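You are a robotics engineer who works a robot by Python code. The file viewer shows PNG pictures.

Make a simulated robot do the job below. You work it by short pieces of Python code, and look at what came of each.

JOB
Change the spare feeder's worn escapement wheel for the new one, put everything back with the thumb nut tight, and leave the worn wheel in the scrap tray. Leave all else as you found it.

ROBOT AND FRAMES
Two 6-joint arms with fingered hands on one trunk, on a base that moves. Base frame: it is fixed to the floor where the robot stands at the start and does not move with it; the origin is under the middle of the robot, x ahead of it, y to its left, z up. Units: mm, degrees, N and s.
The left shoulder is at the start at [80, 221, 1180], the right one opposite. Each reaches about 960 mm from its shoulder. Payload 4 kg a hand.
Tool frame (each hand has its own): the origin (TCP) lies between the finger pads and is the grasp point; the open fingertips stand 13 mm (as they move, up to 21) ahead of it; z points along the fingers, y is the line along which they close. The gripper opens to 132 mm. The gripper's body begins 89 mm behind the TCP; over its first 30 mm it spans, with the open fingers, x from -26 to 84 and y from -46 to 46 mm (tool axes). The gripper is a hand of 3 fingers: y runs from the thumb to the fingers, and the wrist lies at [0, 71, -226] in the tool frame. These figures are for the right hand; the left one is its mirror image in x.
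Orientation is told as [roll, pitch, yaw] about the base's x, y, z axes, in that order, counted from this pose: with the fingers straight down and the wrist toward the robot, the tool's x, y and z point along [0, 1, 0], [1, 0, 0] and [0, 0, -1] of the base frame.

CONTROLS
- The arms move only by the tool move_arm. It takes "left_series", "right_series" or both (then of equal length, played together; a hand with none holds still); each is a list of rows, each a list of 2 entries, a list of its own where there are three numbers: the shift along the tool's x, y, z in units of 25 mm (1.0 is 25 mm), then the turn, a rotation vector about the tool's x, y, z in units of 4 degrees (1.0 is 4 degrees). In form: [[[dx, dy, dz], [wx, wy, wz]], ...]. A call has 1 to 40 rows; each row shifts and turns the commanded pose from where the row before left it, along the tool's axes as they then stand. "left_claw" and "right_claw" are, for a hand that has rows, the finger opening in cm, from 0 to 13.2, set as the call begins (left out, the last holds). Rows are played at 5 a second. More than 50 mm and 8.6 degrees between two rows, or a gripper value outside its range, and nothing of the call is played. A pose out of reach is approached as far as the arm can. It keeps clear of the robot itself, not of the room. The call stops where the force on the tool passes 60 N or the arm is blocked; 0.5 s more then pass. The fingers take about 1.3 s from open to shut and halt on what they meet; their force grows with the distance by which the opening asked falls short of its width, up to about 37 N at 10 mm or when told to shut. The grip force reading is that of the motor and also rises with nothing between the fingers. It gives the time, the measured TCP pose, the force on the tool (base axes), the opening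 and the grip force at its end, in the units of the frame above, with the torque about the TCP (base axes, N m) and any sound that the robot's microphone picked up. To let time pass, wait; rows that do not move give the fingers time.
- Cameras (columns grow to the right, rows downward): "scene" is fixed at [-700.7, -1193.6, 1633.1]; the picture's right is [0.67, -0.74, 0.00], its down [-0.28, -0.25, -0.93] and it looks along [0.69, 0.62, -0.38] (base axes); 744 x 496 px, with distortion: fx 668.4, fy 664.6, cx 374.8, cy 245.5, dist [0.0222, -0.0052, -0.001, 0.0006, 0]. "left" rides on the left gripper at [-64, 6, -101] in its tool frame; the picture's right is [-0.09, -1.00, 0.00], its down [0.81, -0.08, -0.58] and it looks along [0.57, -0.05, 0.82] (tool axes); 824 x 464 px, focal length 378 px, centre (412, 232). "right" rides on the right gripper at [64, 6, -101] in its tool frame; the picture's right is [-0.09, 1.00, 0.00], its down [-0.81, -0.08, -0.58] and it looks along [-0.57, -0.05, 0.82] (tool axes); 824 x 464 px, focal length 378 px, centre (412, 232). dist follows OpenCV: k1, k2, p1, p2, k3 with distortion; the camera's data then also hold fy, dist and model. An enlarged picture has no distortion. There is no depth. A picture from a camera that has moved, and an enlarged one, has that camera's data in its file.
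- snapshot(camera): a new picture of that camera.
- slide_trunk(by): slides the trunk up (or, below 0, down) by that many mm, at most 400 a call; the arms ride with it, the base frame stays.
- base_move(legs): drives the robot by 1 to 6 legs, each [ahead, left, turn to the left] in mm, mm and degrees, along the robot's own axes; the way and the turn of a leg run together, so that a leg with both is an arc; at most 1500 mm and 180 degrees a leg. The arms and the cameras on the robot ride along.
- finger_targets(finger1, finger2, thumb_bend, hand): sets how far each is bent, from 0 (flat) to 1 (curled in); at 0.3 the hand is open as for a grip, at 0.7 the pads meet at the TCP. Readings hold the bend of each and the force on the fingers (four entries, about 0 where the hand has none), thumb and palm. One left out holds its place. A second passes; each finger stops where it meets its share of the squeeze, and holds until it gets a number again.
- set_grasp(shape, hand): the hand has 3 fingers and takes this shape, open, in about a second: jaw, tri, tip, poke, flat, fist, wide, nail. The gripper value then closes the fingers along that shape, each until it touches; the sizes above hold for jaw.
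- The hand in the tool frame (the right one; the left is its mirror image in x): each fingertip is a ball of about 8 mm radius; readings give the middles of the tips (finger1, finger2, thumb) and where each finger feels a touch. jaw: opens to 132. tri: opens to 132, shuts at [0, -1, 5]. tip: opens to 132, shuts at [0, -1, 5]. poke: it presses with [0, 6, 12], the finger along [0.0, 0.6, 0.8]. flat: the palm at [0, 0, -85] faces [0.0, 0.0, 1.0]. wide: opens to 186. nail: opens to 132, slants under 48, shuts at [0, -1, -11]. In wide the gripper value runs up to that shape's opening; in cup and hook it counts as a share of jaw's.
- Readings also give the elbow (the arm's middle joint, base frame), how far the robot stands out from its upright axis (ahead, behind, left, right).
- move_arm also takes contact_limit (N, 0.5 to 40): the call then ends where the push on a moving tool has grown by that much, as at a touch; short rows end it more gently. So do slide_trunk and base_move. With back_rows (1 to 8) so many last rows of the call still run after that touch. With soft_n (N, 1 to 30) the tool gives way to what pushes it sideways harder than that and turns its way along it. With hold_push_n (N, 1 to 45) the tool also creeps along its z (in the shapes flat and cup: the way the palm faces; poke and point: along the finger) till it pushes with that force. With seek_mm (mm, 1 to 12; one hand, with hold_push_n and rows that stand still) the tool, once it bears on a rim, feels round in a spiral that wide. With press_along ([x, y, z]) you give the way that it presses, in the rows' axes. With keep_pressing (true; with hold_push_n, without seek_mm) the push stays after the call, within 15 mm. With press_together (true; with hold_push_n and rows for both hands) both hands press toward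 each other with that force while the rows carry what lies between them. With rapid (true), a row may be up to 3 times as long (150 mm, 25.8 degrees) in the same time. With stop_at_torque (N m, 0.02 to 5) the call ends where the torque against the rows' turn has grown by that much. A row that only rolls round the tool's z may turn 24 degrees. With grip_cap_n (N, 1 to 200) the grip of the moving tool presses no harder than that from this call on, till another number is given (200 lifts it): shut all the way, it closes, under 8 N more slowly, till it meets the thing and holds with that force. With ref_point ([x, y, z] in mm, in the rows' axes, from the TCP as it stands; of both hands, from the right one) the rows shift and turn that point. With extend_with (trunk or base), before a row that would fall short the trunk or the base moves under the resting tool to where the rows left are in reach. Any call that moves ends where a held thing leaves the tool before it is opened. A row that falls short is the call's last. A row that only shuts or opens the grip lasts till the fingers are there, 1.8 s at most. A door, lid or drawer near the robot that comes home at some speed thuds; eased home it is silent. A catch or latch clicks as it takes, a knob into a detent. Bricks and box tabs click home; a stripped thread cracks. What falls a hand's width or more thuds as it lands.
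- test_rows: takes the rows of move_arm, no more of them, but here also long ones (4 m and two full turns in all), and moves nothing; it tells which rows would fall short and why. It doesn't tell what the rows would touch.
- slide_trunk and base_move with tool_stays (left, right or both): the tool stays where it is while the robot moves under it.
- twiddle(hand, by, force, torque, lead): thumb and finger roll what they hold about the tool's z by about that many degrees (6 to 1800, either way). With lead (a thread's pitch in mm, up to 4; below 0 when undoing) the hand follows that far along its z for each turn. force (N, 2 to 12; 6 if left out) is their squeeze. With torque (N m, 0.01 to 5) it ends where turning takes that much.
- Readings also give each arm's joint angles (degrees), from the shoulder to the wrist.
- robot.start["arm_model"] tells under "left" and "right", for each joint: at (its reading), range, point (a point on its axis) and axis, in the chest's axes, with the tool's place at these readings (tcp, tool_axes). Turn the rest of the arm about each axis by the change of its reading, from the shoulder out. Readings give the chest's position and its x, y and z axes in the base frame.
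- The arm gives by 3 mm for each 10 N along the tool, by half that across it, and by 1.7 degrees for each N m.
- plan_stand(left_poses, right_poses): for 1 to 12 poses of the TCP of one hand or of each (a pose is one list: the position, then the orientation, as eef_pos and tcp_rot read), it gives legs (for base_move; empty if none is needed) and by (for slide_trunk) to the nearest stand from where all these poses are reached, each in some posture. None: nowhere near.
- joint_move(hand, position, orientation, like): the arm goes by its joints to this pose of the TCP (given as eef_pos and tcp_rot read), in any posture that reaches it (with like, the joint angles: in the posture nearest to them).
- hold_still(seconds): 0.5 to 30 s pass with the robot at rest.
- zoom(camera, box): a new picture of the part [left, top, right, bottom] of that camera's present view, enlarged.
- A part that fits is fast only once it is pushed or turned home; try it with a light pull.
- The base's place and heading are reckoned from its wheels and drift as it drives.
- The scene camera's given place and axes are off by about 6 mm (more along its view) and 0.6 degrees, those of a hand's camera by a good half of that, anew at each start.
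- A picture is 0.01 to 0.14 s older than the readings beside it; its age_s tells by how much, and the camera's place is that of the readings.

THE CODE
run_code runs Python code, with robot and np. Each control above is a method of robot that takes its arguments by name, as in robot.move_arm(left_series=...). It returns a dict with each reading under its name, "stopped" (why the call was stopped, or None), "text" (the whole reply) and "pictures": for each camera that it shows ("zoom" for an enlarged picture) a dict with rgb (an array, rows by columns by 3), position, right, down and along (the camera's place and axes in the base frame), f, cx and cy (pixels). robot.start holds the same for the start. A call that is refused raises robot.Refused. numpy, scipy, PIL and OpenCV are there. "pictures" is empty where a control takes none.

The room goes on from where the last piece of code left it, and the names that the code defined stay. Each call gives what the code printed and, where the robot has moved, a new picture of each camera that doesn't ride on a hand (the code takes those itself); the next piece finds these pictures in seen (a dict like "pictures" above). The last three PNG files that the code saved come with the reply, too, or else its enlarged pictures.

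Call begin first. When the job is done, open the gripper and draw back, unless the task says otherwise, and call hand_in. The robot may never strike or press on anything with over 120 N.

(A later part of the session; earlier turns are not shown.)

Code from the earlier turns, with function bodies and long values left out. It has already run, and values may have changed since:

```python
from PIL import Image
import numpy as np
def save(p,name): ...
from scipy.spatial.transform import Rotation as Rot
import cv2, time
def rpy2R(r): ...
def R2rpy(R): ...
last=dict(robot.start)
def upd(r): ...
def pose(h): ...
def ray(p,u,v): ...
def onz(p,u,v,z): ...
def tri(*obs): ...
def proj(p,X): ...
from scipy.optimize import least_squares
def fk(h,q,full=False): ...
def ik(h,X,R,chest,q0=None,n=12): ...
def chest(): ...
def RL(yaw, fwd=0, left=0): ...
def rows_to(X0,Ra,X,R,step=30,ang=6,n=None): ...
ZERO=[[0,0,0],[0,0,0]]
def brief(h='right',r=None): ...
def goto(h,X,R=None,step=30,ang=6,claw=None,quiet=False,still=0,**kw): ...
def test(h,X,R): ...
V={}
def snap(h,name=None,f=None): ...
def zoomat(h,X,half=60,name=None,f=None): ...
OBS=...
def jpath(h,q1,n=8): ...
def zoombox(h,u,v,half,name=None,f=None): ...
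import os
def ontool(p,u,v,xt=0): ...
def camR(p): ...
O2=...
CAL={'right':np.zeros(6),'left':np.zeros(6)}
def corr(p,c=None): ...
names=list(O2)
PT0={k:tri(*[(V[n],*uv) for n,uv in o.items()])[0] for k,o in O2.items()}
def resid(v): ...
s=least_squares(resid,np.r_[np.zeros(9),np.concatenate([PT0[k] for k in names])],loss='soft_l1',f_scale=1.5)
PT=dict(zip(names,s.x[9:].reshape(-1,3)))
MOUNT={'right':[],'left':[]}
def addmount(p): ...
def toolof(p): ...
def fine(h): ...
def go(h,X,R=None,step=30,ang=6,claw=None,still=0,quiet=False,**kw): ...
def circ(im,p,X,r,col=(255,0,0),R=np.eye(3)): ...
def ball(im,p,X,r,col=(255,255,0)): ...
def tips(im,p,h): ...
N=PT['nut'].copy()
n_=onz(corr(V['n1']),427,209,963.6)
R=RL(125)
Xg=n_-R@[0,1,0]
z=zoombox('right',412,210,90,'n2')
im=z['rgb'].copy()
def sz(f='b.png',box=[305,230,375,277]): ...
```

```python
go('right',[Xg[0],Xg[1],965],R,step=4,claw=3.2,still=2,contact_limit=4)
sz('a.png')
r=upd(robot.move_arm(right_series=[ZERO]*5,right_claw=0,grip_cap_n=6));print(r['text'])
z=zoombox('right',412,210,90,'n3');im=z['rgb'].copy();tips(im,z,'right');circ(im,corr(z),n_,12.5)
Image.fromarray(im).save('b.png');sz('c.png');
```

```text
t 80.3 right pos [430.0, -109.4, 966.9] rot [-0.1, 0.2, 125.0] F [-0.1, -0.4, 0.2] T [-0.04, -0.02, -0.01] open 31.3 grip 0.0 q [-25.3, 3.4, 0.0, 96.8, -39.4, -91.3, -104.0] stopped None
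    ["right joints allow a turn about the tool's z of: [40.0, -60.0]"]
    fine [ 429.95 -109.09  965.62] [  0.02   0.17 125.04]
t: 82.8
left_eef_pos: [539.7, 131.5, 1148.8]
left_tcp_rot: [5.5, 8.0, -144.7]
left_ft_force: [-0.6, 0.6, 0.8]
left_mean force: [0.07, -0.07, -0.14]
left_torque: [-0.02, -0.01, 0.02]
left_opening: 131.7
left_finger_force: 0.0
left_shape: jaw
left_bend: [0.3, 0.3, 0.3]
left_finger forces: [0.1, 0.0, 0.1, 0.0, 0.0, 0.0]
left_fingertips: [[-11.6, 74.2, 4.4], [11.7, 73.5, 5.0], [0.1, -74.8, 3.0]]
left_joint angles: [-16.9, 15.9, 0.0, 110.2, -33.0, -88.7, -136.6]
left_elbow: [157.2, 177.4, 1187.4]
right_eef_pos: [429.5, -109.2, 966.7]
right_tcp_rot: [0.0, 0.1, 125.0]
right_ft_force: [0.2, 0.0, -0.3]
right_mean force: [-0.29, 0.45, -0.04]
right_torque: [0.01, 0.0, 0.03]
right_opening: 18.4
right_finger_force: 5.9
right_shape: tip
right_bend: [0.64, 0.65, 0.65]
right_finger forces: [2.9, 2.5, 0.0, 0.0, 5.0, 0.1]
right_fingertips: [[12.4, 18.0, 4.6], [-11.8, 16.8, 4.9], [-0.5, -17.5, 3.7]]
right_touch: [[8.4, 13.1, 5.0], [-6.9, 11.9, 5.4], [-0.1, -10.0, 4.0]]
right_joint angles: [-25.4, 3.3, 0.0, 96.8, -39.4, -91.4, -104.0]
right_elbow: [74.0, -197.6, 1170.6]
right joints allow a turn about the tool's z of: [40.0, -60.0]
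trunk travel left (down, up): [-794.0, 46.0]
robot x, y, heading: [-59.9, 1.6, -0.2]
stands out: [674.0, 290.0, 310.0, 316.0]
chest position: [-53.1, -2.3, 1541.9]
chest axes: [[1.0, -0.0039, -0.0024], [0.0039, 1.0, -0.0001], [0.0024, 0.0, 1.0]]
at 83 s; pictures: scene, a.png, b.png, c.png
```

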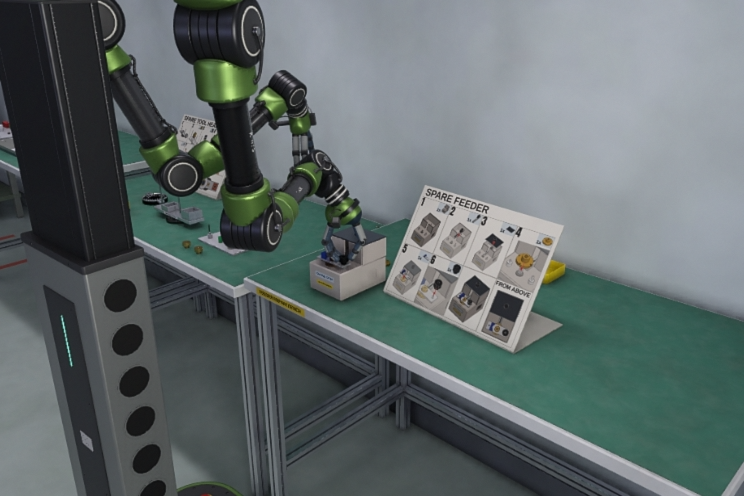

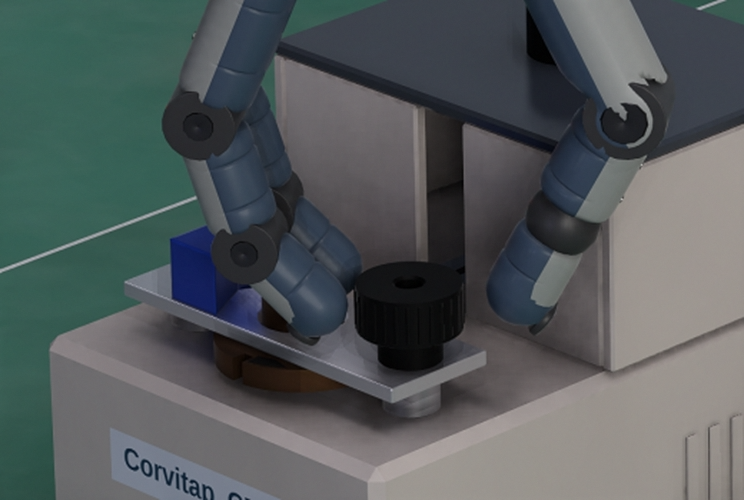

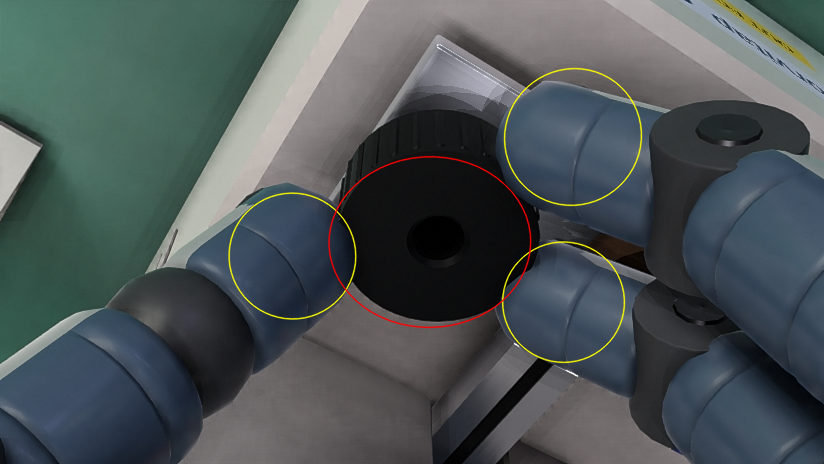

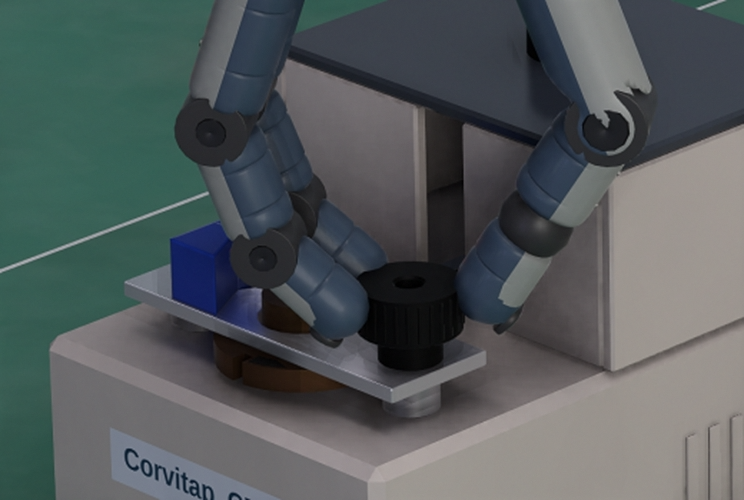

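```python
def rel(h,d,w=(0,0,0),n=1,claw=None,still=0,quiet=False,**kw):
    # d: shift in base axes (mm), w: turn about base axes (deg)
    X0,Ra=pose(h)
    Rn=Rot.from_rotvec(np.radians(w)).as_matrix()@Ra
    a={h+'_series':rows_to(X0,Ra,X0+np.array(d,float),Rn,n=n)+[ZERO]*still}
    if claw is not None: a[h+'_claw']=claw
    r=upd(robot.move_arm(**a,**kw));Xn,Rn=fine(h)
    if not quiet or r['stopped']:
        brief(h,r);print('    fine',Xn,R2rpy(Rn),'meanF',r.get(h+'_mean force'),'ff',r[h+'_finger forces'])
    return r
upd(robot.move_arm(right_series=[ZERO]*4,right_claw=2.7,grip_cap_n=200))
rel('right',[0,0,-1.5],still=2,contact_limit=4)
zoombox('right',412,210,70,'n4','a.png')
r=upd(robot.twiddle(hand='right',by=-100,force=10,lead=-1.0));brief('right',r);print(r['right_fingertips'])
zoombox('right',412,210,70,'n5','b.png');sz('c.png');
```

```text
t 85.2 right pos [430.2, -110.1, 965.0] rot [0.0, 0.2, 125.0] F [0.0, 0.0, 0.7] T [-0.03, 0.02, -0.02] open 25.2 grip 0.1 q [-25.3, 3.3, 0.0, 96.7, -39.4, -91.2, -104.0] stopped None
    ["right joints allow a turn about the tool's z of: [40.0, -60.0]"]
    fine [ 429.88 -109.    965.35] [ -0.04   0.07 125.  ] meanF [0.42, -0.42, -0.09] ff [0.1, 0.0, 0.0, 0.0, 0.0, 0.1]
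t 100.4 right pos [428.4, -108.0, 965.9] rot [-0.5, 0.1, 164.5] F [-0.8, 0.6, -0.6] T [-0.03, -0.04, -0.03] open 26.9 grip 0.1 q [-21.6, -3.0, 0.0, 103.9, -24.2, -68.6, -140.5] stopped None
    ['fingers rolled: -100.0', 'strokes: 2']
[[11.9, 20.9, 5.9], [-11.7, 20.9, 5.4], [-0.5, -21.7, 3.2]]
at 100 s; pictures: scene, a.png, b.png, c.png
```

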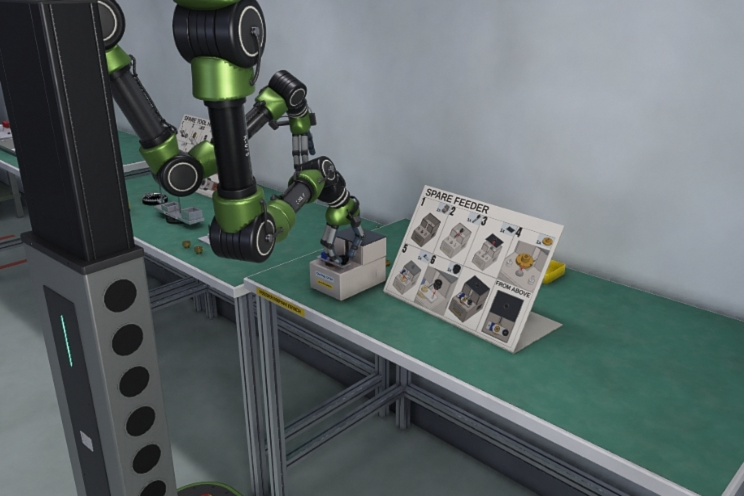

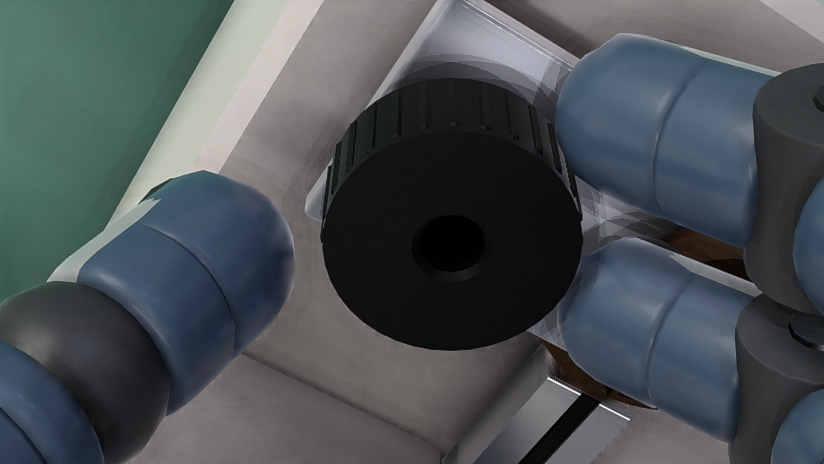

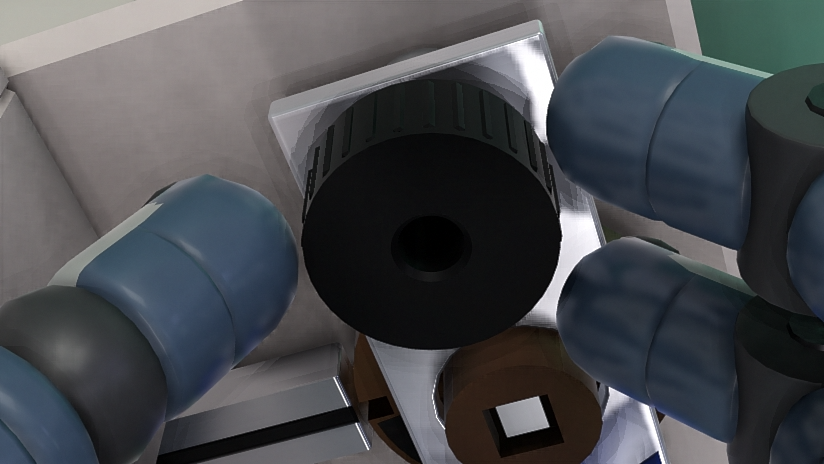

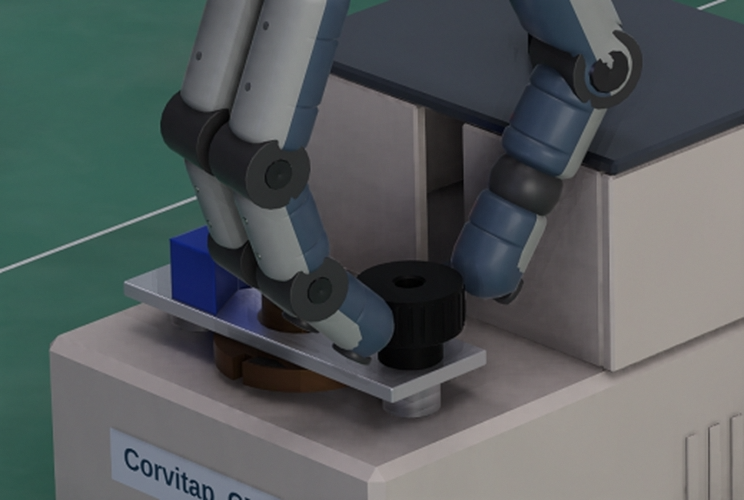

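```python
n_=onz(corr(V['n5']),431,247,963.9);print(n_,toolof(V['n5'])[0])
s0=sz('a.png',[325,248,360,272])
go('right',[428.7,-108.3,965.5],RL(93),ang=8,still=1)
zoombox('right',412,210,70,'n6','b.png')
t0=time.time()
r=upd(robot.twiddle(hand='right',by=-360,force=8,lead=-1.0));brief('right',r);print(time.time()-t0)
s1=sz('c.png',[325,248,360,272])
Image.fromarray(np.hstack([s0['rgb'],s1['rgb']])).save('a.png')
zoombox('right',412,210,70,'n7','c.png');
```

```text
[ 429.26 -109.02  963.9 ] [ 429.24 -108.39  966.1 ]
t 102.8 right pos [428.1, -108.8, 964.8] rot [0.3, 0.1, 93.0] F [0.1, -0.7, 0.1] T [-0.07, 0.02, 0.03] open 25.7 grip 0.0 q [-25.0, 9.4, 0.0, 89.3, -39.7, -110.7, -78.8] stopped None
    ["right joints allow a turn about the tool's z of: [0.0, -90.0]"]
    fine [ 428.8  -108.27  965.74] [ 0.35  0.16 93.06]
t 168.2 right pos [427.9, -107.8, 966.0] rot [-0.1, 0.3, 163.0] F [0.2, 0.4, -0.5] T [0.0, 0.02, 0.0] open 23.6 grip 0.1 q [-22.3, -2.9, 0.0, 103.7, -25.9, -69.5, -138.5] stopped None
    ['fingers rolled: -340.0', 'strokes: 7']
103.52093505859375
at 168 s; pictures: scene, b.png, a.png, c.png
```

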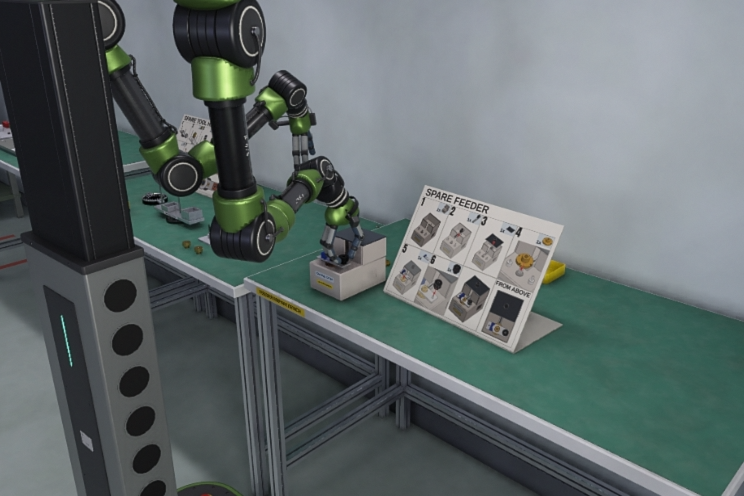

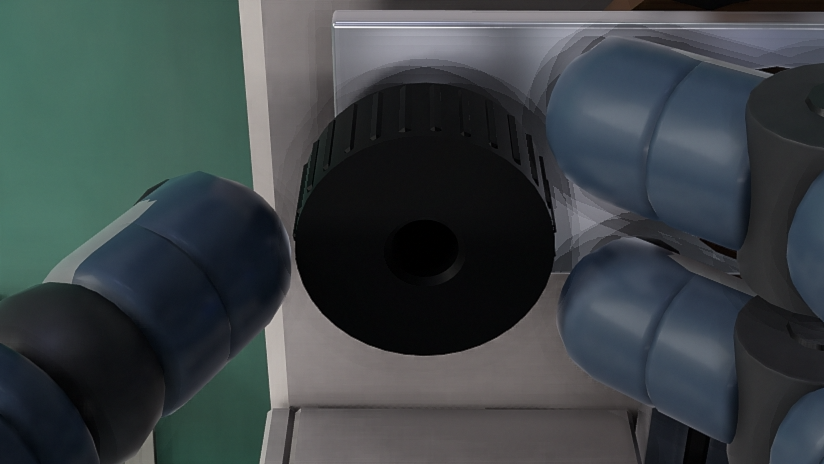

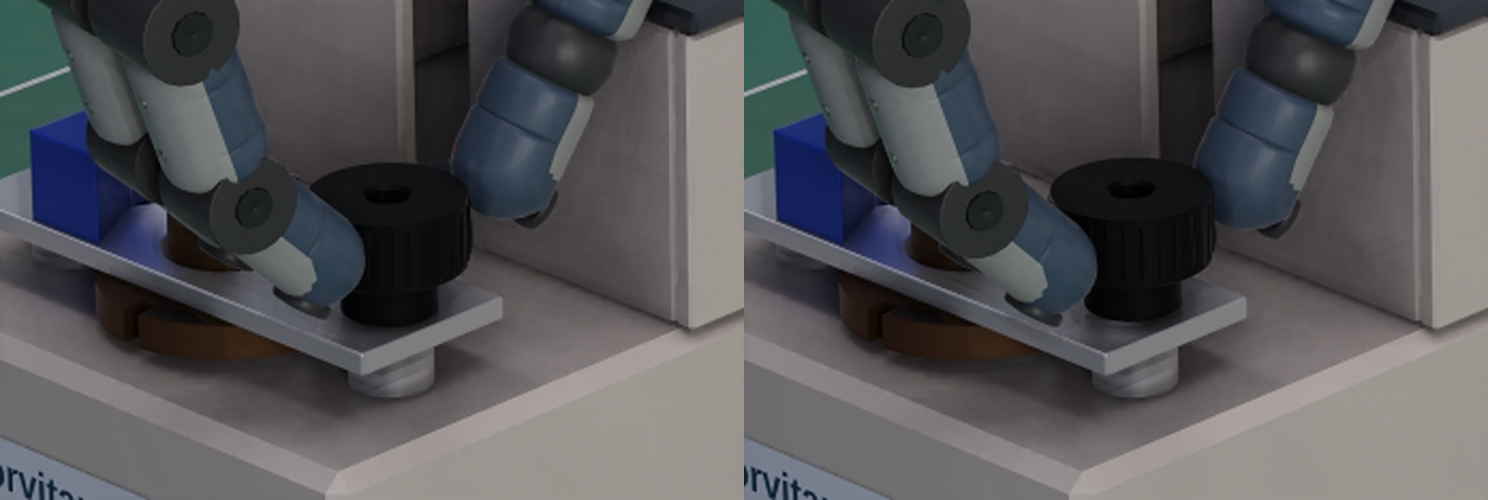

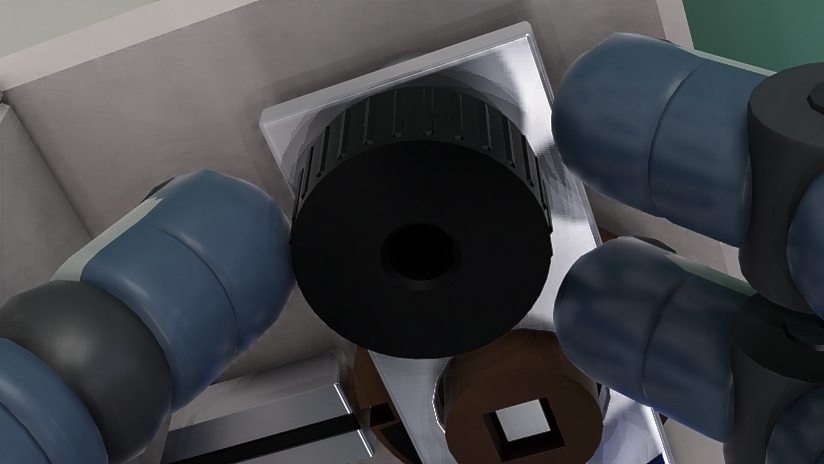

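```python
def mv(h,rows,claw=None,**kw):
    a={h+'_series':rows}
    if claw is not None: a[h+'_claw']=claw
    return upd(robot.move_arm(**a,**kw))
def mF(r,h='right'): return np.array(r.get(h+'_mean force',r[h+'_ft_force']))
NA=np.array([428.9,-108.5]);zt=966.3;turned=440
def undo_stroke():
    global zt,turned
    go('right',[NA[0],NA[1],zt],RL(95),ang=8.3,claw=2.8,quiet=True)
    r=mv('right',[ZERO]*3,claw=0,grip_cap_n=8);f0=mF(r)
    r=mv('right',[[[0,0,-0.16/7/25],[0,0,-57/7/4]]]*7+[ZERO]*3);f1=mF(r);tq=r['right_torque']
    zt+=0.16;turned+=57
    r=mv('right',[[[0,0,-1.2/25],[0,0,0]]]+[ZERO]*4);f2=mF(r)
    X,R=fine('right')
    print(turned,'z',round(zt,2),X,'close',f0,'turn',f1,'pull',f2,'ff',r['right_finger forces'][:5],'op',r['right_opening'],r['stopped'])
    if f2[2]>-0.7: return True
    mv('right',[[[0,0,1.2/25],[0,0,0]]]);mv('right',[ZERO],claw=2.8)
    return False
mv('right',[ZERO]*2,claw=2.8)
for i in range(4):
    if undo_stroke(): print('free?');break
sz('a.png',[325,248,360,272]);zoombox('right',412,210,70,'n8','b.png');
```

```text
497 z 966.46 [ 428.95 -107.85  965.46] close [ 0.24 -0.44  0.06] turn [ 1.87 -0.17  0.06] pull [ 1.87 -0.01 -1.57] ff [4.1, 4.6, 0.0, 0.0, 8.9] op 17.3 None
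554 z 966.62 [ 429.73 -108.39  967.22] close [-0.01 -0.12  0.24] turn [ 2.15  3.2  -0.15] pull [ 2.99  2.38 -1.57] ff [2.7, 4.2, 0.0, 0.0, 7.9] op 17.8 None
611 z 966.78 [ 429.71 -107.5   967.74] close [-0.02 -0.05 -0.15] turn [-1.05  2.97  0.03] pull [-1.26  3.48 -1.25] ff [4.0, 5.2, 0.0, 0.1, 4.9] op 18.6 None
668 z 966.94 [ 428.64 -108.53  966.72] close [0.24 0.41 0.08] turn [ 0.89  3.68 -0.35] pull [0.7  3.73 0.03] ff [3.9, 4.7, 0.1, 0.0, 6.8] op 18.3 None
free?
at 199 s; pictures: scene, a.png, b.png
```

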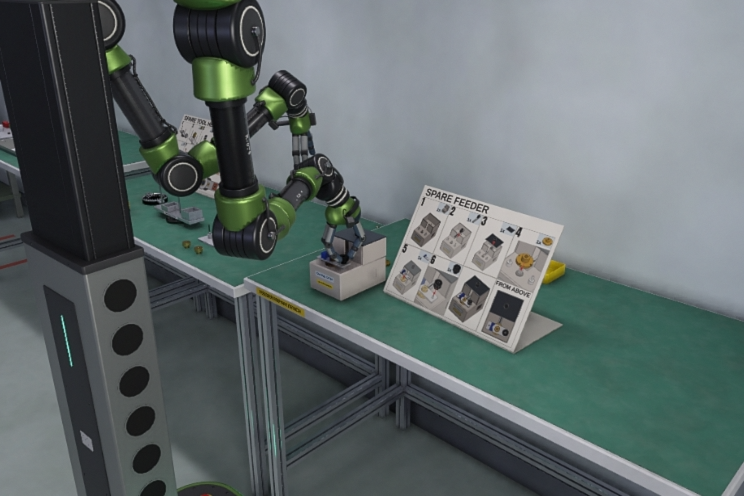

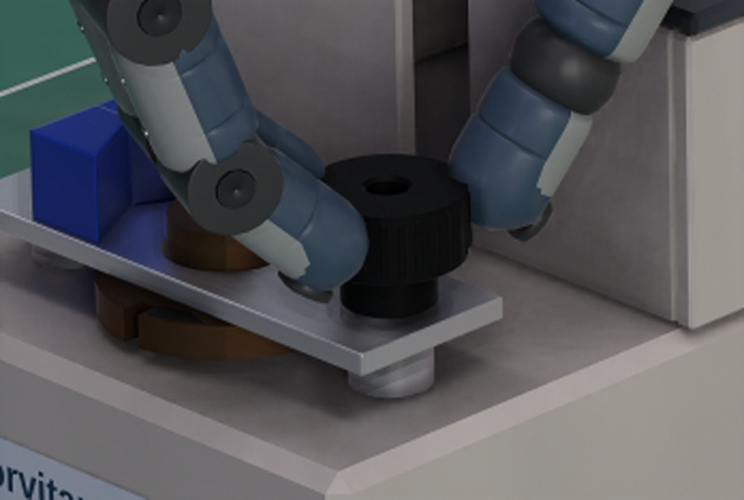

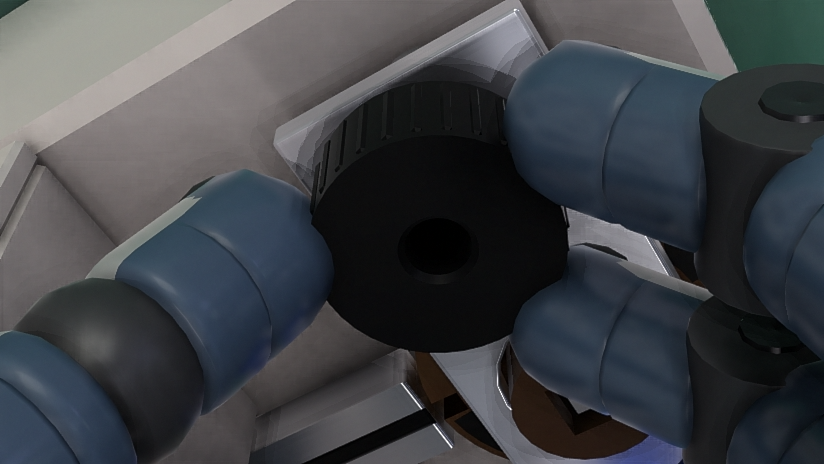

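```python
for i in range(2):
    r=mv('right',[[[0,0,-1.0/25],[0,0,0]]]+[ZERO]*4);print(mF(r),fine('right')[0],r['right_touch'])
sz('a.png',[325,248,360,272]);
```

```text
[ 2.2   2.79 -1.96] [ 428.35 -108.36  967.18] [[8.0, 11.2, 4.7], [-8.6, 10.4, 4.5], [0.9, -11.7, 4.6]]
[ 1.96  3.14 -2.32] [ 429.21 -108.62  966.5 ] [[8.6, 10.9, 4.8], [-7.8, 10.2, 4.8], [1.0, -11.8, 3.7]]
at 202 s; pictures: scene, a.png
```

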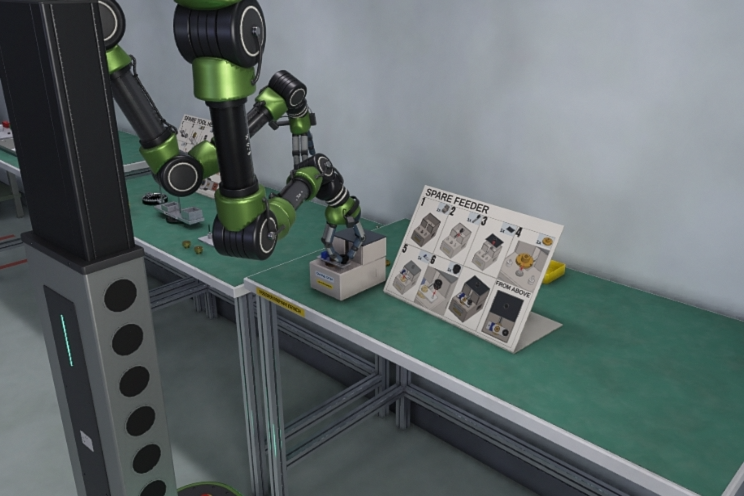

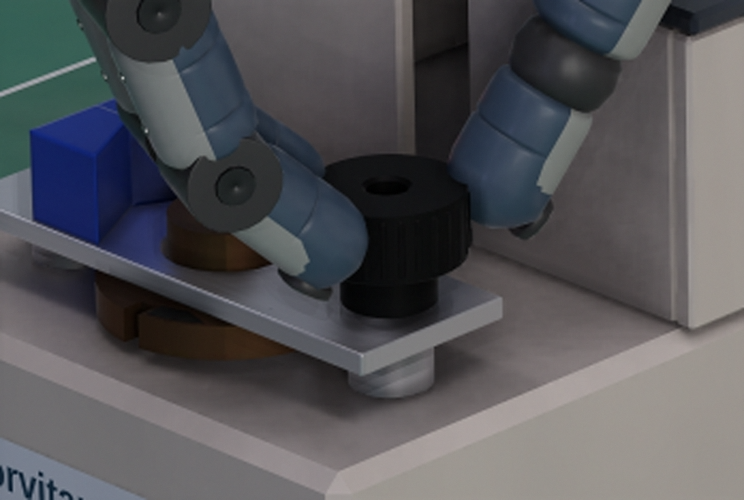

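```python
def undo_stroke():
    global zt,turned
    go('right',[NA[0],NA[1],zt],RL(95),ang=8.3,claw=2.8,quiet=True)
    r=mv('right',[ZERO]*3,claw=0,grip_cap_n=8);f0=mF(r)
    Xs,Rs=fine('right');rows=rows_to(Xs,Rs,Xs+[0.2,0.6,0.3],Rot.from_euler('z',57,degrees=True).as_matrix()@Rs,n=7)
    r=mv('right',rows+[ZERO]*3);f1=mF(r)
    zt+=0.16;turned+=57;up=0
    while up<5:
        r=mv('right',[[[0,0,-1.3/25],[0,0,0]]]+[ZERO]*3);f2=mF(r);up+=1.3
        if f2[2]<-1.2: break
    X,R=fine('right')
    print(turned,'z',round(zt,2),X,'close',f0,'turn',f1,'pull',round(up,1),f2,'op',r['right_opening'],r['stopped'],[l for l in r['text'].split('\n') if 'sound' in l or 'heard' in l])
    if f2[2]>-1.2: return True
    mv('right',[[[0,0,up/25*.7],[0,0,0]]]);mv('right',[ZERO],claw=2.8)
    return False
mv('right',[[[0,0,2.5/25],[0,0,0]]]);mv('right',[ZERO],claw=2.8)
for i in range(10):
    if undo_stroke(): print('free?');break
sz('a.png',[325,248,360,272]);zoombox('right',412,210,70,'n8','b.png');
```

```text
725 z 967.1 [ 427.49 -108.04  966.18] close [-0.05 -0.14  0.24] turn [ 2.72 -2.13  0.21] pull 2.6 [ 1.78 -2.28 -1.47] op 17.2 None []
782 z 967.26 [ 428.8  -109.04  968.04] close [ 0.24 -0.89  0.03] turn [ 3.61 -1.62 -0.1 ] pull 2.6 [ 3.01 -0.89 -3.49] op 18.3 None []
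839 z 967.42 [ 428.56 -109.13  967.72] close [-0.02  0.28  0.19] turn [0.01 1.62 0.54] pull 1.3 [-0.12  0.97 -2.19] op 17.5 None []
896 z 967.58 [ 428.72 -105.71  967.61] close [ 0.07 -1.27  0.07] turn [-0.89 -2.02 -0.04] pull 1.3 [-1.11 -1.95 -1.49] op 17.3 None []
953 z 967.74 [ 429.38 -108.76  966.13] close [-0.06  0.36  0.01] turn [ 1.87  0.18 -0.03] pull 1.3 [ 2.76 -0.91 -1.5 ] op 17.9 None []
1010 z 967.9 [ 429.41 -109.64  969.59] close [ 0.02 -0.66 -0.16] turn [ 2.02 -1.06 -0.36] pull 2.6 [ 1.66  0.04 -1.97] op 17.9 None []
1067 z 968.06 [ 427.84 -107.02  966.97] close [-0.01 -0.71 -0.14] turn [-1.8  -1.46  0.18] pull 1.3 [-1.9  -1.98 -1.44] op 18.2 None []
1124 z 968.22 [ 429.8  -107.72  970.02] close [ 0.09 -0.06  0.24] turn [0.31 3.48 0.69] pull 3.9 [ 1.94  3.91 -2.37] op 16.6 None []
1181 z 968.38 [ 429.88 -106.13  969.17] close [-0.02 -0.76  0.08] turn [-1.53  1.08  0.28] pull 1.3 [-1.05  0.9  -1.89] op 19.2 None []
1238 z 968.54 [ 428.27 -108.77  968.24] close [ 0.25 -0.21  0.07] turn [ 2.14  0.24 -0.16] pull 1.3 [ 1.16  0.58 -2.06] op 19.4 None []
at 288 s; pictures: scene, a.png, b.png
```

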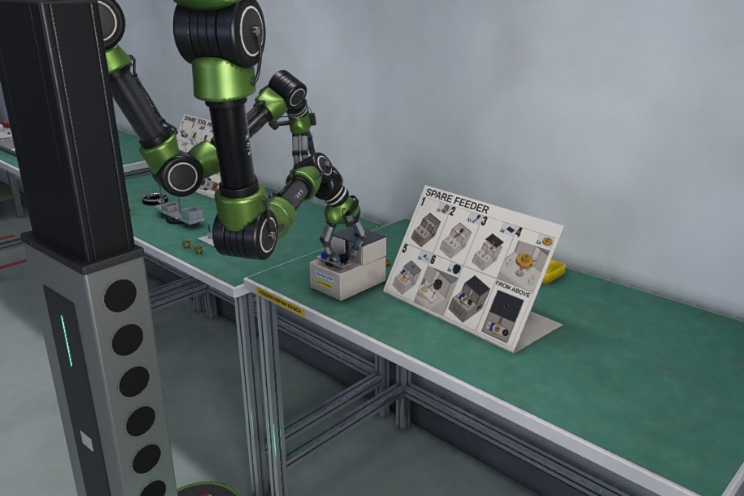

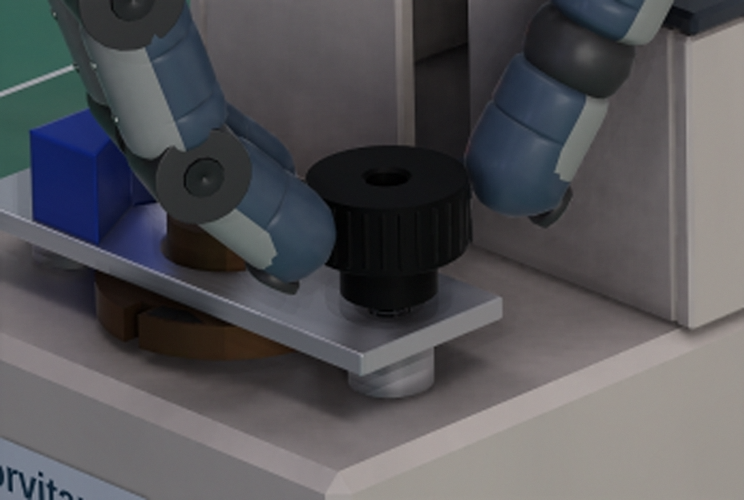

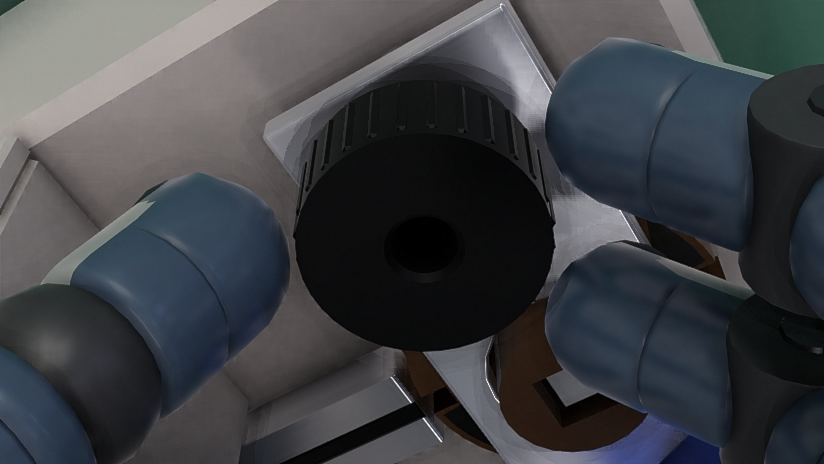

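```python
CMD={};RES={'right':[],'left':[]}
def meas(h):
    a,Ra=fine(h);b,Rb=pose(h)
    return (a+b)/2,Rot.from_matrix([Ra,Rb]).mean().as_matrix()
def sync(h): CMD[h]=meas(h);RES[h]=[]
def cm(h,X=None,R=None,step=30,ang=7,claw=None,still=0,quiet=True,n=None,**kw):
    X0,Ra=CMD[h]
    X=X0 if X is None else np.array(X,float);R=Ra if R is None else R
    r=mv(h,rows_to(X0,Ra,X,R,step,ang,n)+[ZERO]*still,claw,**kw)
    if r['stopped'] or 'out of reach' in r['text'] or 'hold_push_n' in kw or 'soft_n' in kw: sync(h);brief(h,r)
    else:
        CMD[h]=(X,R);m,Rm=meas(h);RES[h].append(np.r_[m-X,np.degrees(Rot.from_matrix(Rm@R.T).as_rotvec())])
        if not quiet: brief(h,r);print('    res',RES[h][-1],'meanF',r.get(h+'_mean force'),'ff',r[h+'_finger forces'])
    return r
def rebias(h,k=8):
    b=np.mean(RES[h][-k:],0);X,R=CMD[h];CMD[h]=(X+b[:3],Rot.from_rotvec(np.radians(b[3:])).as_matrix()@R);RES[h]=[x-b for x in RES[h]];return b
def cr(h,d,**kw): return cm(h,CMD[h][0]+np.array(d,float),**kw)
def sounds(r): return [l for l in r['text'].split('\n') if not l.startswith(('left','right','t:','trunk travel','robot x','stands out','chest '))]
sync('right')
def undo_stroke():
    global zt,turned
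    cm('right',[NA[0],NA[1],zt],RL(95),ang=8.3,claw=2.8)
    r=mv('right',[ZERO]*3,claw=0,grip_cap_n=8);f0=mF(r)
    zt+=0.16;turned+=57;up=0
    r=cm('right',[NA[0],NA[1],zt],RL(152),ang=8.3,still=3);f1=mF(r);sn=sounds(r)
    while up<5:
        r=cr('right',[0,0,1.3],still=3);f2=mF(r);up+=1.3
        if f2[2]<-1.2: break
    print(turned,'z',round(zt,2),RES['right'][-2][:3],'close',f0,'turn',f1,'pull',round(up,1),f2,'op',r['right_opening'],sn,sounds(r))
    if f2[2]>-1.2: return True
    cr('right',[0,0,-up]);mv('right',[ZERO],claw=2.8)
    return False
for i in range(12):
    if undo_stroke(): print('free?');break
    if i==2: print('bias',rebias('right'))
sz('a.png',[325,248,360,272]);zoombox('right',412,210,70,'n8','b.png');
```

```text
1295 z 968.7 [ 1.57  1.33 -1.04] close [ 0.3  -0.86  0.06] turn [0.13 2.46 0.14] pull 1.3 [ 0.65  3.55 -1.38] op 16.9 [] []
1352 z 968.86 [ 0.44  2.19 -1.01] close [0.2  0.08 0.11] turn [-1.05  3.06  0.25] pull 1.3 [-1.51  3.78 -1.27] op 17.0 [] []
1409 z 969.02 [ 0.33  1.63 -0.36] close [-0.18  0.02  0.04] turn [-1.33  2.26 -0.12] pull 1.3 [-1.13  2.53 -1.98] op 16.7 [] []
bias [ 0.44  1.51 -0.87 -0.15  0.15  0.09]
1466 z 969.18 [ 0.84  0.1  -0.67] close [-0.12 -0.54  0.04] turn [1.57 4.09 0.22] pull 1.3 [ 1.7   4.42 -1.3 ] op 16.5 [] []
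1523 z 969.34 [ 1.34  1.   -1.71] close [ 0.17 -0.19 -0.05] turn [ 2.01  3.63 -0.38] pull 2.6 [ 2.18  3.94 -2.04] op 16.9 [] []
1580 z 969.5 [ 0.91  1.24 -0.93] close [ 0.12 -0.03  0.03] turn [ 1.79  3.54 -0.31] pull 1.3 [ 1.97  3.98 -1.62] op 15.9 [] []
1637 z 969.66 [ 1.09  0.4  -2.79] close [-0.09  0.55  0.09] turn [1.63 4.3  0.25] pull 2.6 [ 2.3   3.76 -1.41] op 18.3 [] []
1694 z 969.82 [ 0.4   0.8  -1.11] close [-0.14 -0.09  0.38] turn [2.09 3.34 0.02] pull 1.3 [ 1.93  3.69 -1.27] op 18.9 [] []
1751 z 969.98 [ 0.5   0.03 -0.46] close [-0.04  0.5   0.12] turn [ 0.56  4.29 -0.16] pull 1.3 [ 1.34  3.84 -1.71] op 18.3 [] []
1808 z 970.14 [-0.4   1.27 -1.  ] close [-0.08  0.64  0.02] turn [ 0.66  4.36 -0.15] pull 1.3 [-0.67  5.43 -1.52] op 17.0 [] []
1865 z 970.3 [ 0.33 -1.84 -1.99] close [ 0.22 -0.14  0.13] turn [1.99 2.25 0.05] pull 5.2 [ 0.09  0.23 -0.18] op 18.5 [] []
free?
at 384 s; pictures: scene, a.png, b.png
```

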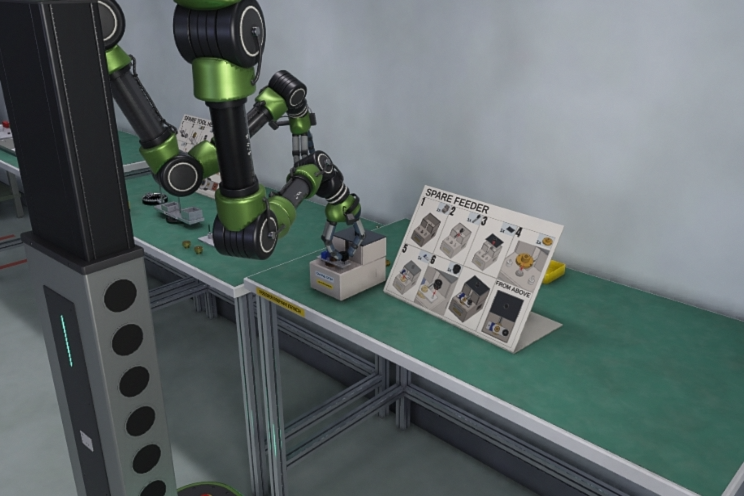

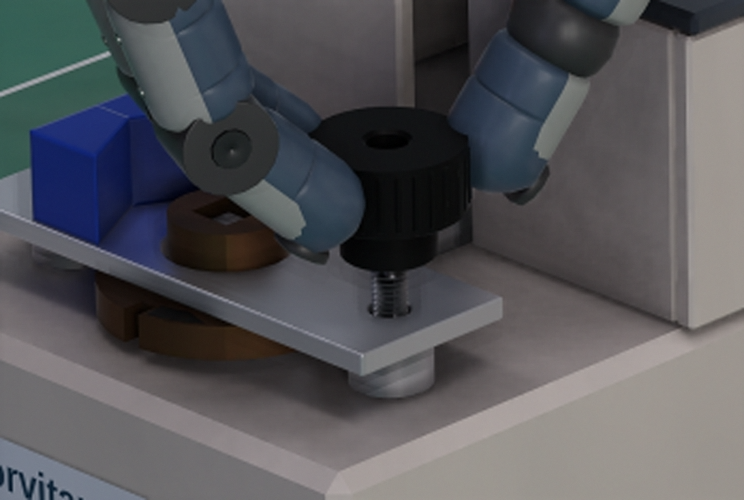

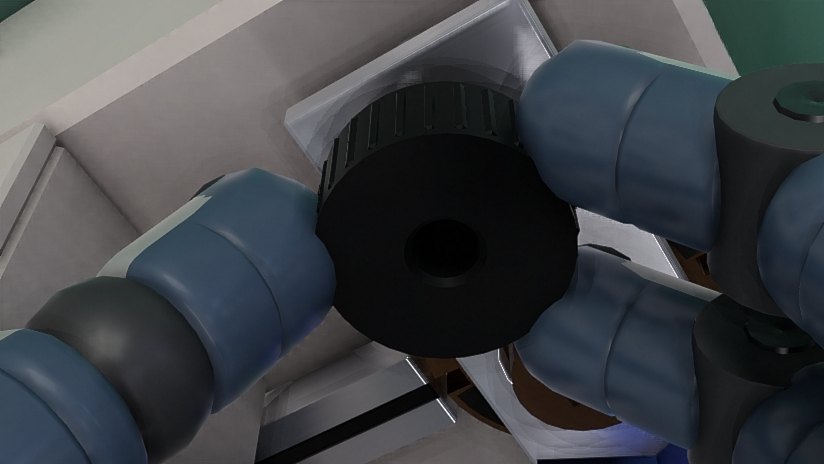

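```python
NUTFREE=(CMD['right'][0].copy(),CMD['right'][1].copy());V['nutfree']=V['n8'];print(NUTFREE[0],meas('right')[0])
SN0=sz('x.png',[325,245,360,269]);os.remove('x.png')
cr('right',[0,0,12],step=3,still=2,quiet=False)
sz('a.png',[325,245,360,269])
cm('right',[425,-115,1020],step=15)
cm('right',[400,-205,1020],step=20)
cm('right',[400,-205,905],step=20,still=2,quiet=False)
snap('right','nb','b.png');sz('c.png',[300,250,420,330]);
```

```text
[ 428.9 -108.5  975.5] [ 429.49 -109.19  974.49]
t 385.0 right pos [429.8, -108.8, 984.9] rot [0.0, 0.2, 151.9] F [0.0, 0.7, -1.6] T [0.02, 0.05, 0.0] open 18.5 grip 7.8 q [-23.4, -1.0, 0.0, 105.0, -30.9, -77.9, -129.2] stopped None
    ["right joints allow a turn about the tool's z of: [60.0, -30.0]"]
    res [ 0.8  -0.52 -2.91 -0.03 -0.17 -0.11] meanF [-0.28, -0.11, 0.05] ff [4.9, 3.2, 0.0, 0.1, 7.6, 0.0]
t 389.6 right pos [400.6, -204.2, 903.0] rot [0.0, 0.2, 152.0] F [0.5, -0.5, -0.1] T [-0.02, -0.02, -0.04] open 18.5 grip 8.1 q [-9.3, -9.5, 0.0, 99.9, -26.9, -59.2, -135.4] stopped None
    ["right joints allow a turn about the tool's z of: [90.0, -20.0]"]
    res [ 0.33  0.09 -1.56 -0.08 -0.16 -0.  ] meanF [0.33, 0.03, -0.73] ff [5.6, 2.8, 0.1, 0.0, 7.7, 0.0]
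at 390 s; pictures: scene, a.png, b.png, c.png
```

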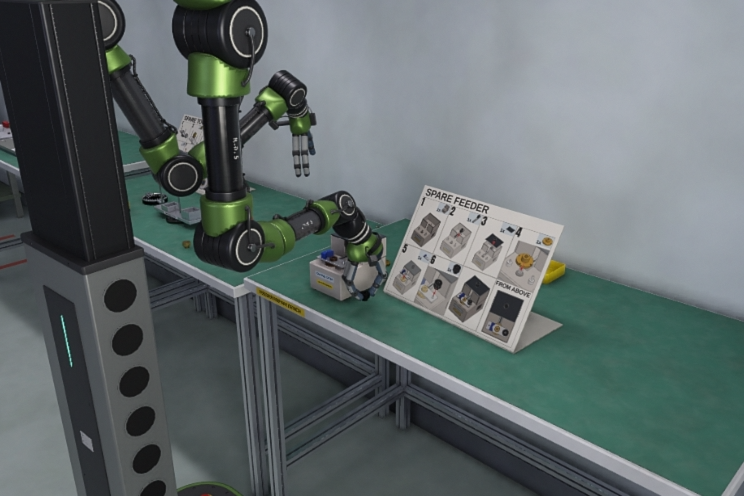

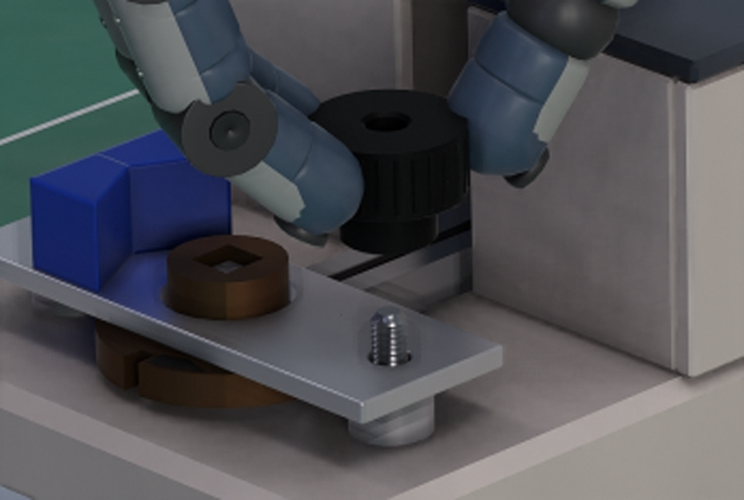

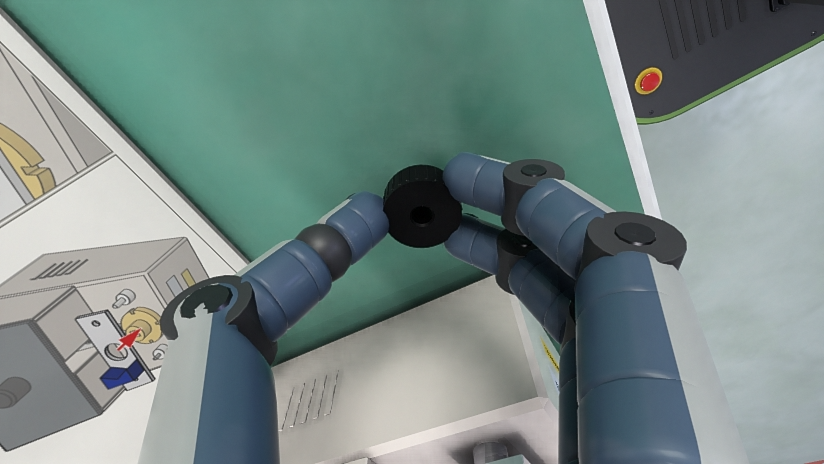

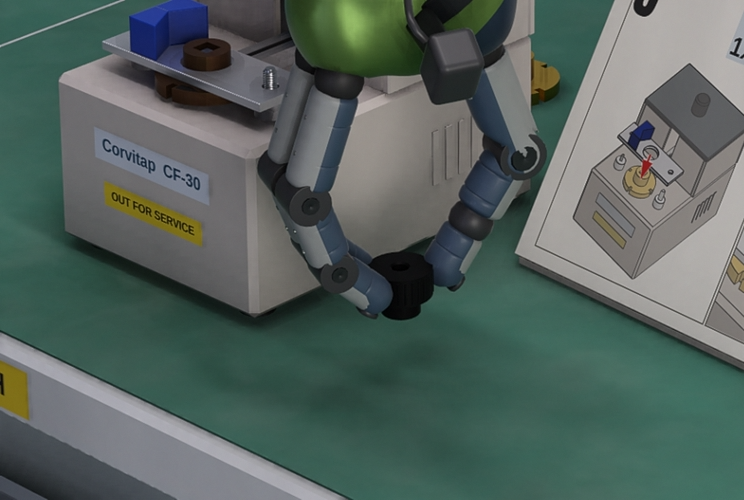

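```python
r=cm('right',[400,-205,882],step=5,contact_limit=3,quiet=False)
if not r['stopped']: r=cm('right',[400,-205,860],step=1,contact_limit=2.5,quiet=False)
r=upd(robot.hold_still(seconds=0.6));print(mF(r),meas('right')[0])
sz('a.png',[340,280,390,313]);zoombox('right',412,210,70,'n9','b.png');
```

```text
t 391.2 right pos [399.8, -205.4, 880.1] rot [0.0, 0.2, 151.9] F [0.1, -1.0, -0.8] T [0.02, 0.0, -0.01] open 18.5 grip 7.3 q [-9.2, -9.1, 0.0, 95.6, -27.9, -55.8, -133.3] stopped None
    ["right joints allow a turn about the tool's z of: [100.0, -20.0]"]
    res [-0.3  -0.4  -1.53 -0.02 -0.2  -0.11] meanF None ff [5.7, 2.8, 0.1, 0.0, 7.6, 0.1]
t 394.4 right pos [399.7, -205.8, 870.7] rot [0.0, 0.2, 151.9] F [-0.5, 0.9, 0.5] T [0.01, -0.02, -0.02] open 18.7 grip 7.9 q [-9.3, -8.9, 0.0, 93.7, -28.5, -54.3, -132.3] stopped stopped in row 14 (right hand): the force on the tool changed by as much as was asked; the commanded pose now lies on the row's line, as far along as the tool got
    ["right joints allow a turn about the tool's z of: [110.0, -20.0]", "stopped in row 14 (right hand): the force on the tool changed by as much as was asked; the commanded pose now lies on the row's line, as far along as the tool got"]
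[ 0.35 -0.19  0.92] [ 399.37 -206.52  870.94]
at 395 s; pictures: scene, a.png, b.png
```

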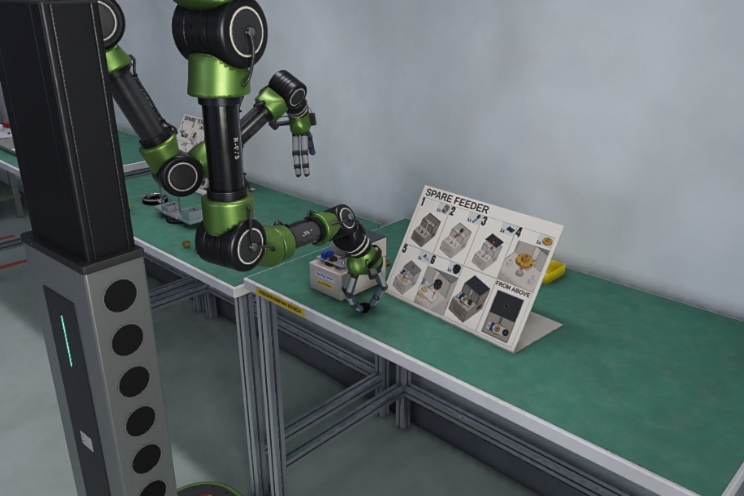

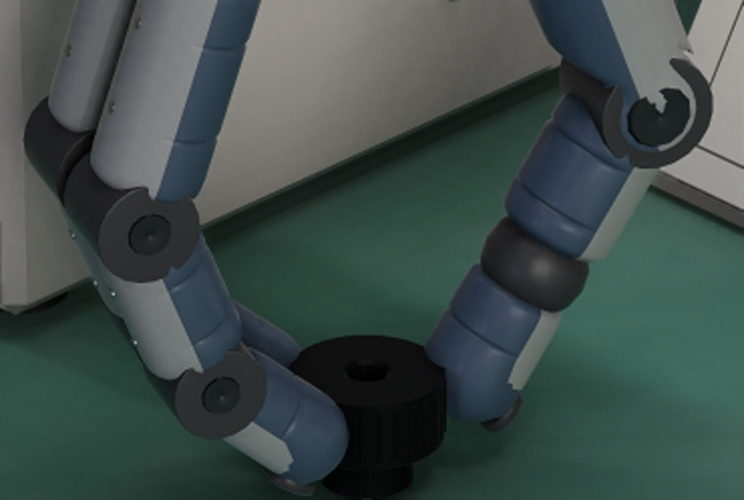

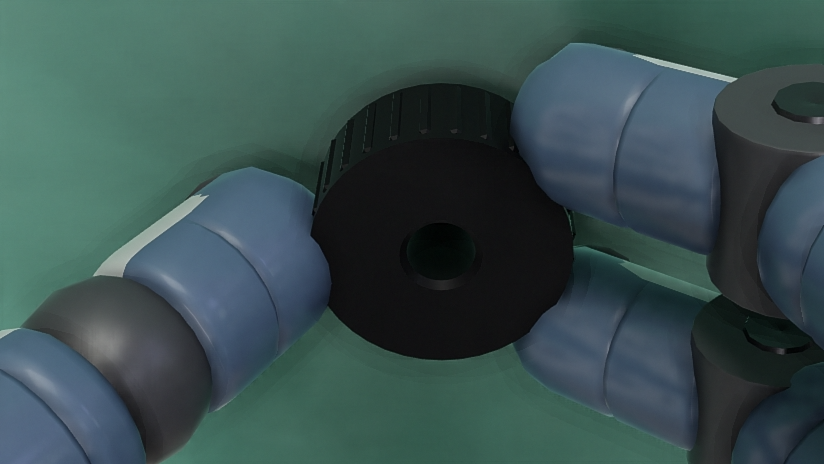

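```python
NUTB=(CMD['right'][0].copy(),CMD['right'][1].copy())
mv('right',[ZERO]*3,claw=2.4);mv('right',[ZERO]*2,claw=3.4)
V['nutb']=zoombox('right',412,210,70)
cr('right',[0,0,30],step=6)
cm('right',[400,-230,1000],step=25)
cm('right',[380,-330,1060],RL(140,5,15),step=25,claw=13.2,quiet=False)
sync('left')
for X,R in [([430,-68,1060],RL(87.5)),([430,-68,950],RL(87.5)),([430,100,1080],RL(87.5)),([430,100,1080],RL(130))]:
    s=ik('left',np.array(X,float),R,chest(),n=8);print(X,[x.round(0).tolist() for x in s])
print(last['left_joint angles'])
sz('a.png',[300,230,420,330]);
```

```text
t 401.6 right pos [380.2, -329.8, 1058.6] rot [-14.4, -5.7, 141.5] F [-0.6, -1.1, -0.2] T [0.03, -0.01, 0.02] open 131.8 grip 0.1 q [22.7, -8.0, 0.0, 124.7, 1.8, -80.0, -158.1] stopped None
    ["right joints allow a turn about the tool's z of: [60.0, -10.0]"]
    res [ 0.53  0.62 -1.3  -0.27  0.21  0.14] meanF None ff [0.0, 0.1, 0.0, 0.0, 0.0, 0.1]
[430, -68, 1060] [[-28.0, 15.0, 0.0, 98.0, 36.0, -92.0, 123.0], [-28.0, 15.0, 0.0, 98.0, -144.0, 92.0, -57.0]]
[430, -68, 950] [[-28.0, 13.0, 0.0, 82.0, -144.0, 78.0, -67.0], [-28.0, 13.0, 0.0, 82.0, 36.0, -78.0, 113.0]]
[430, 100, 1080] [[-7.0, 9.0, 0.0, 110.0, -137.0, 109.0, -68.0], [-7.0, 9.0, 0.0, 110.0, 43.0, -109.0, 112.0]]
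[430, 100, 1080] [[-10.0, 2.0, 0.0, 118.0, -156.0, 87.0, -34.0], [-10.0, 2.0, 0.0, 118.0, 24.0, -87.0, 146.0]]
[-16.9, 16.0, 0.0, 110.1, -33.0, -88.6, -136.5]
at 402 s; pictures: scene, a.png
```

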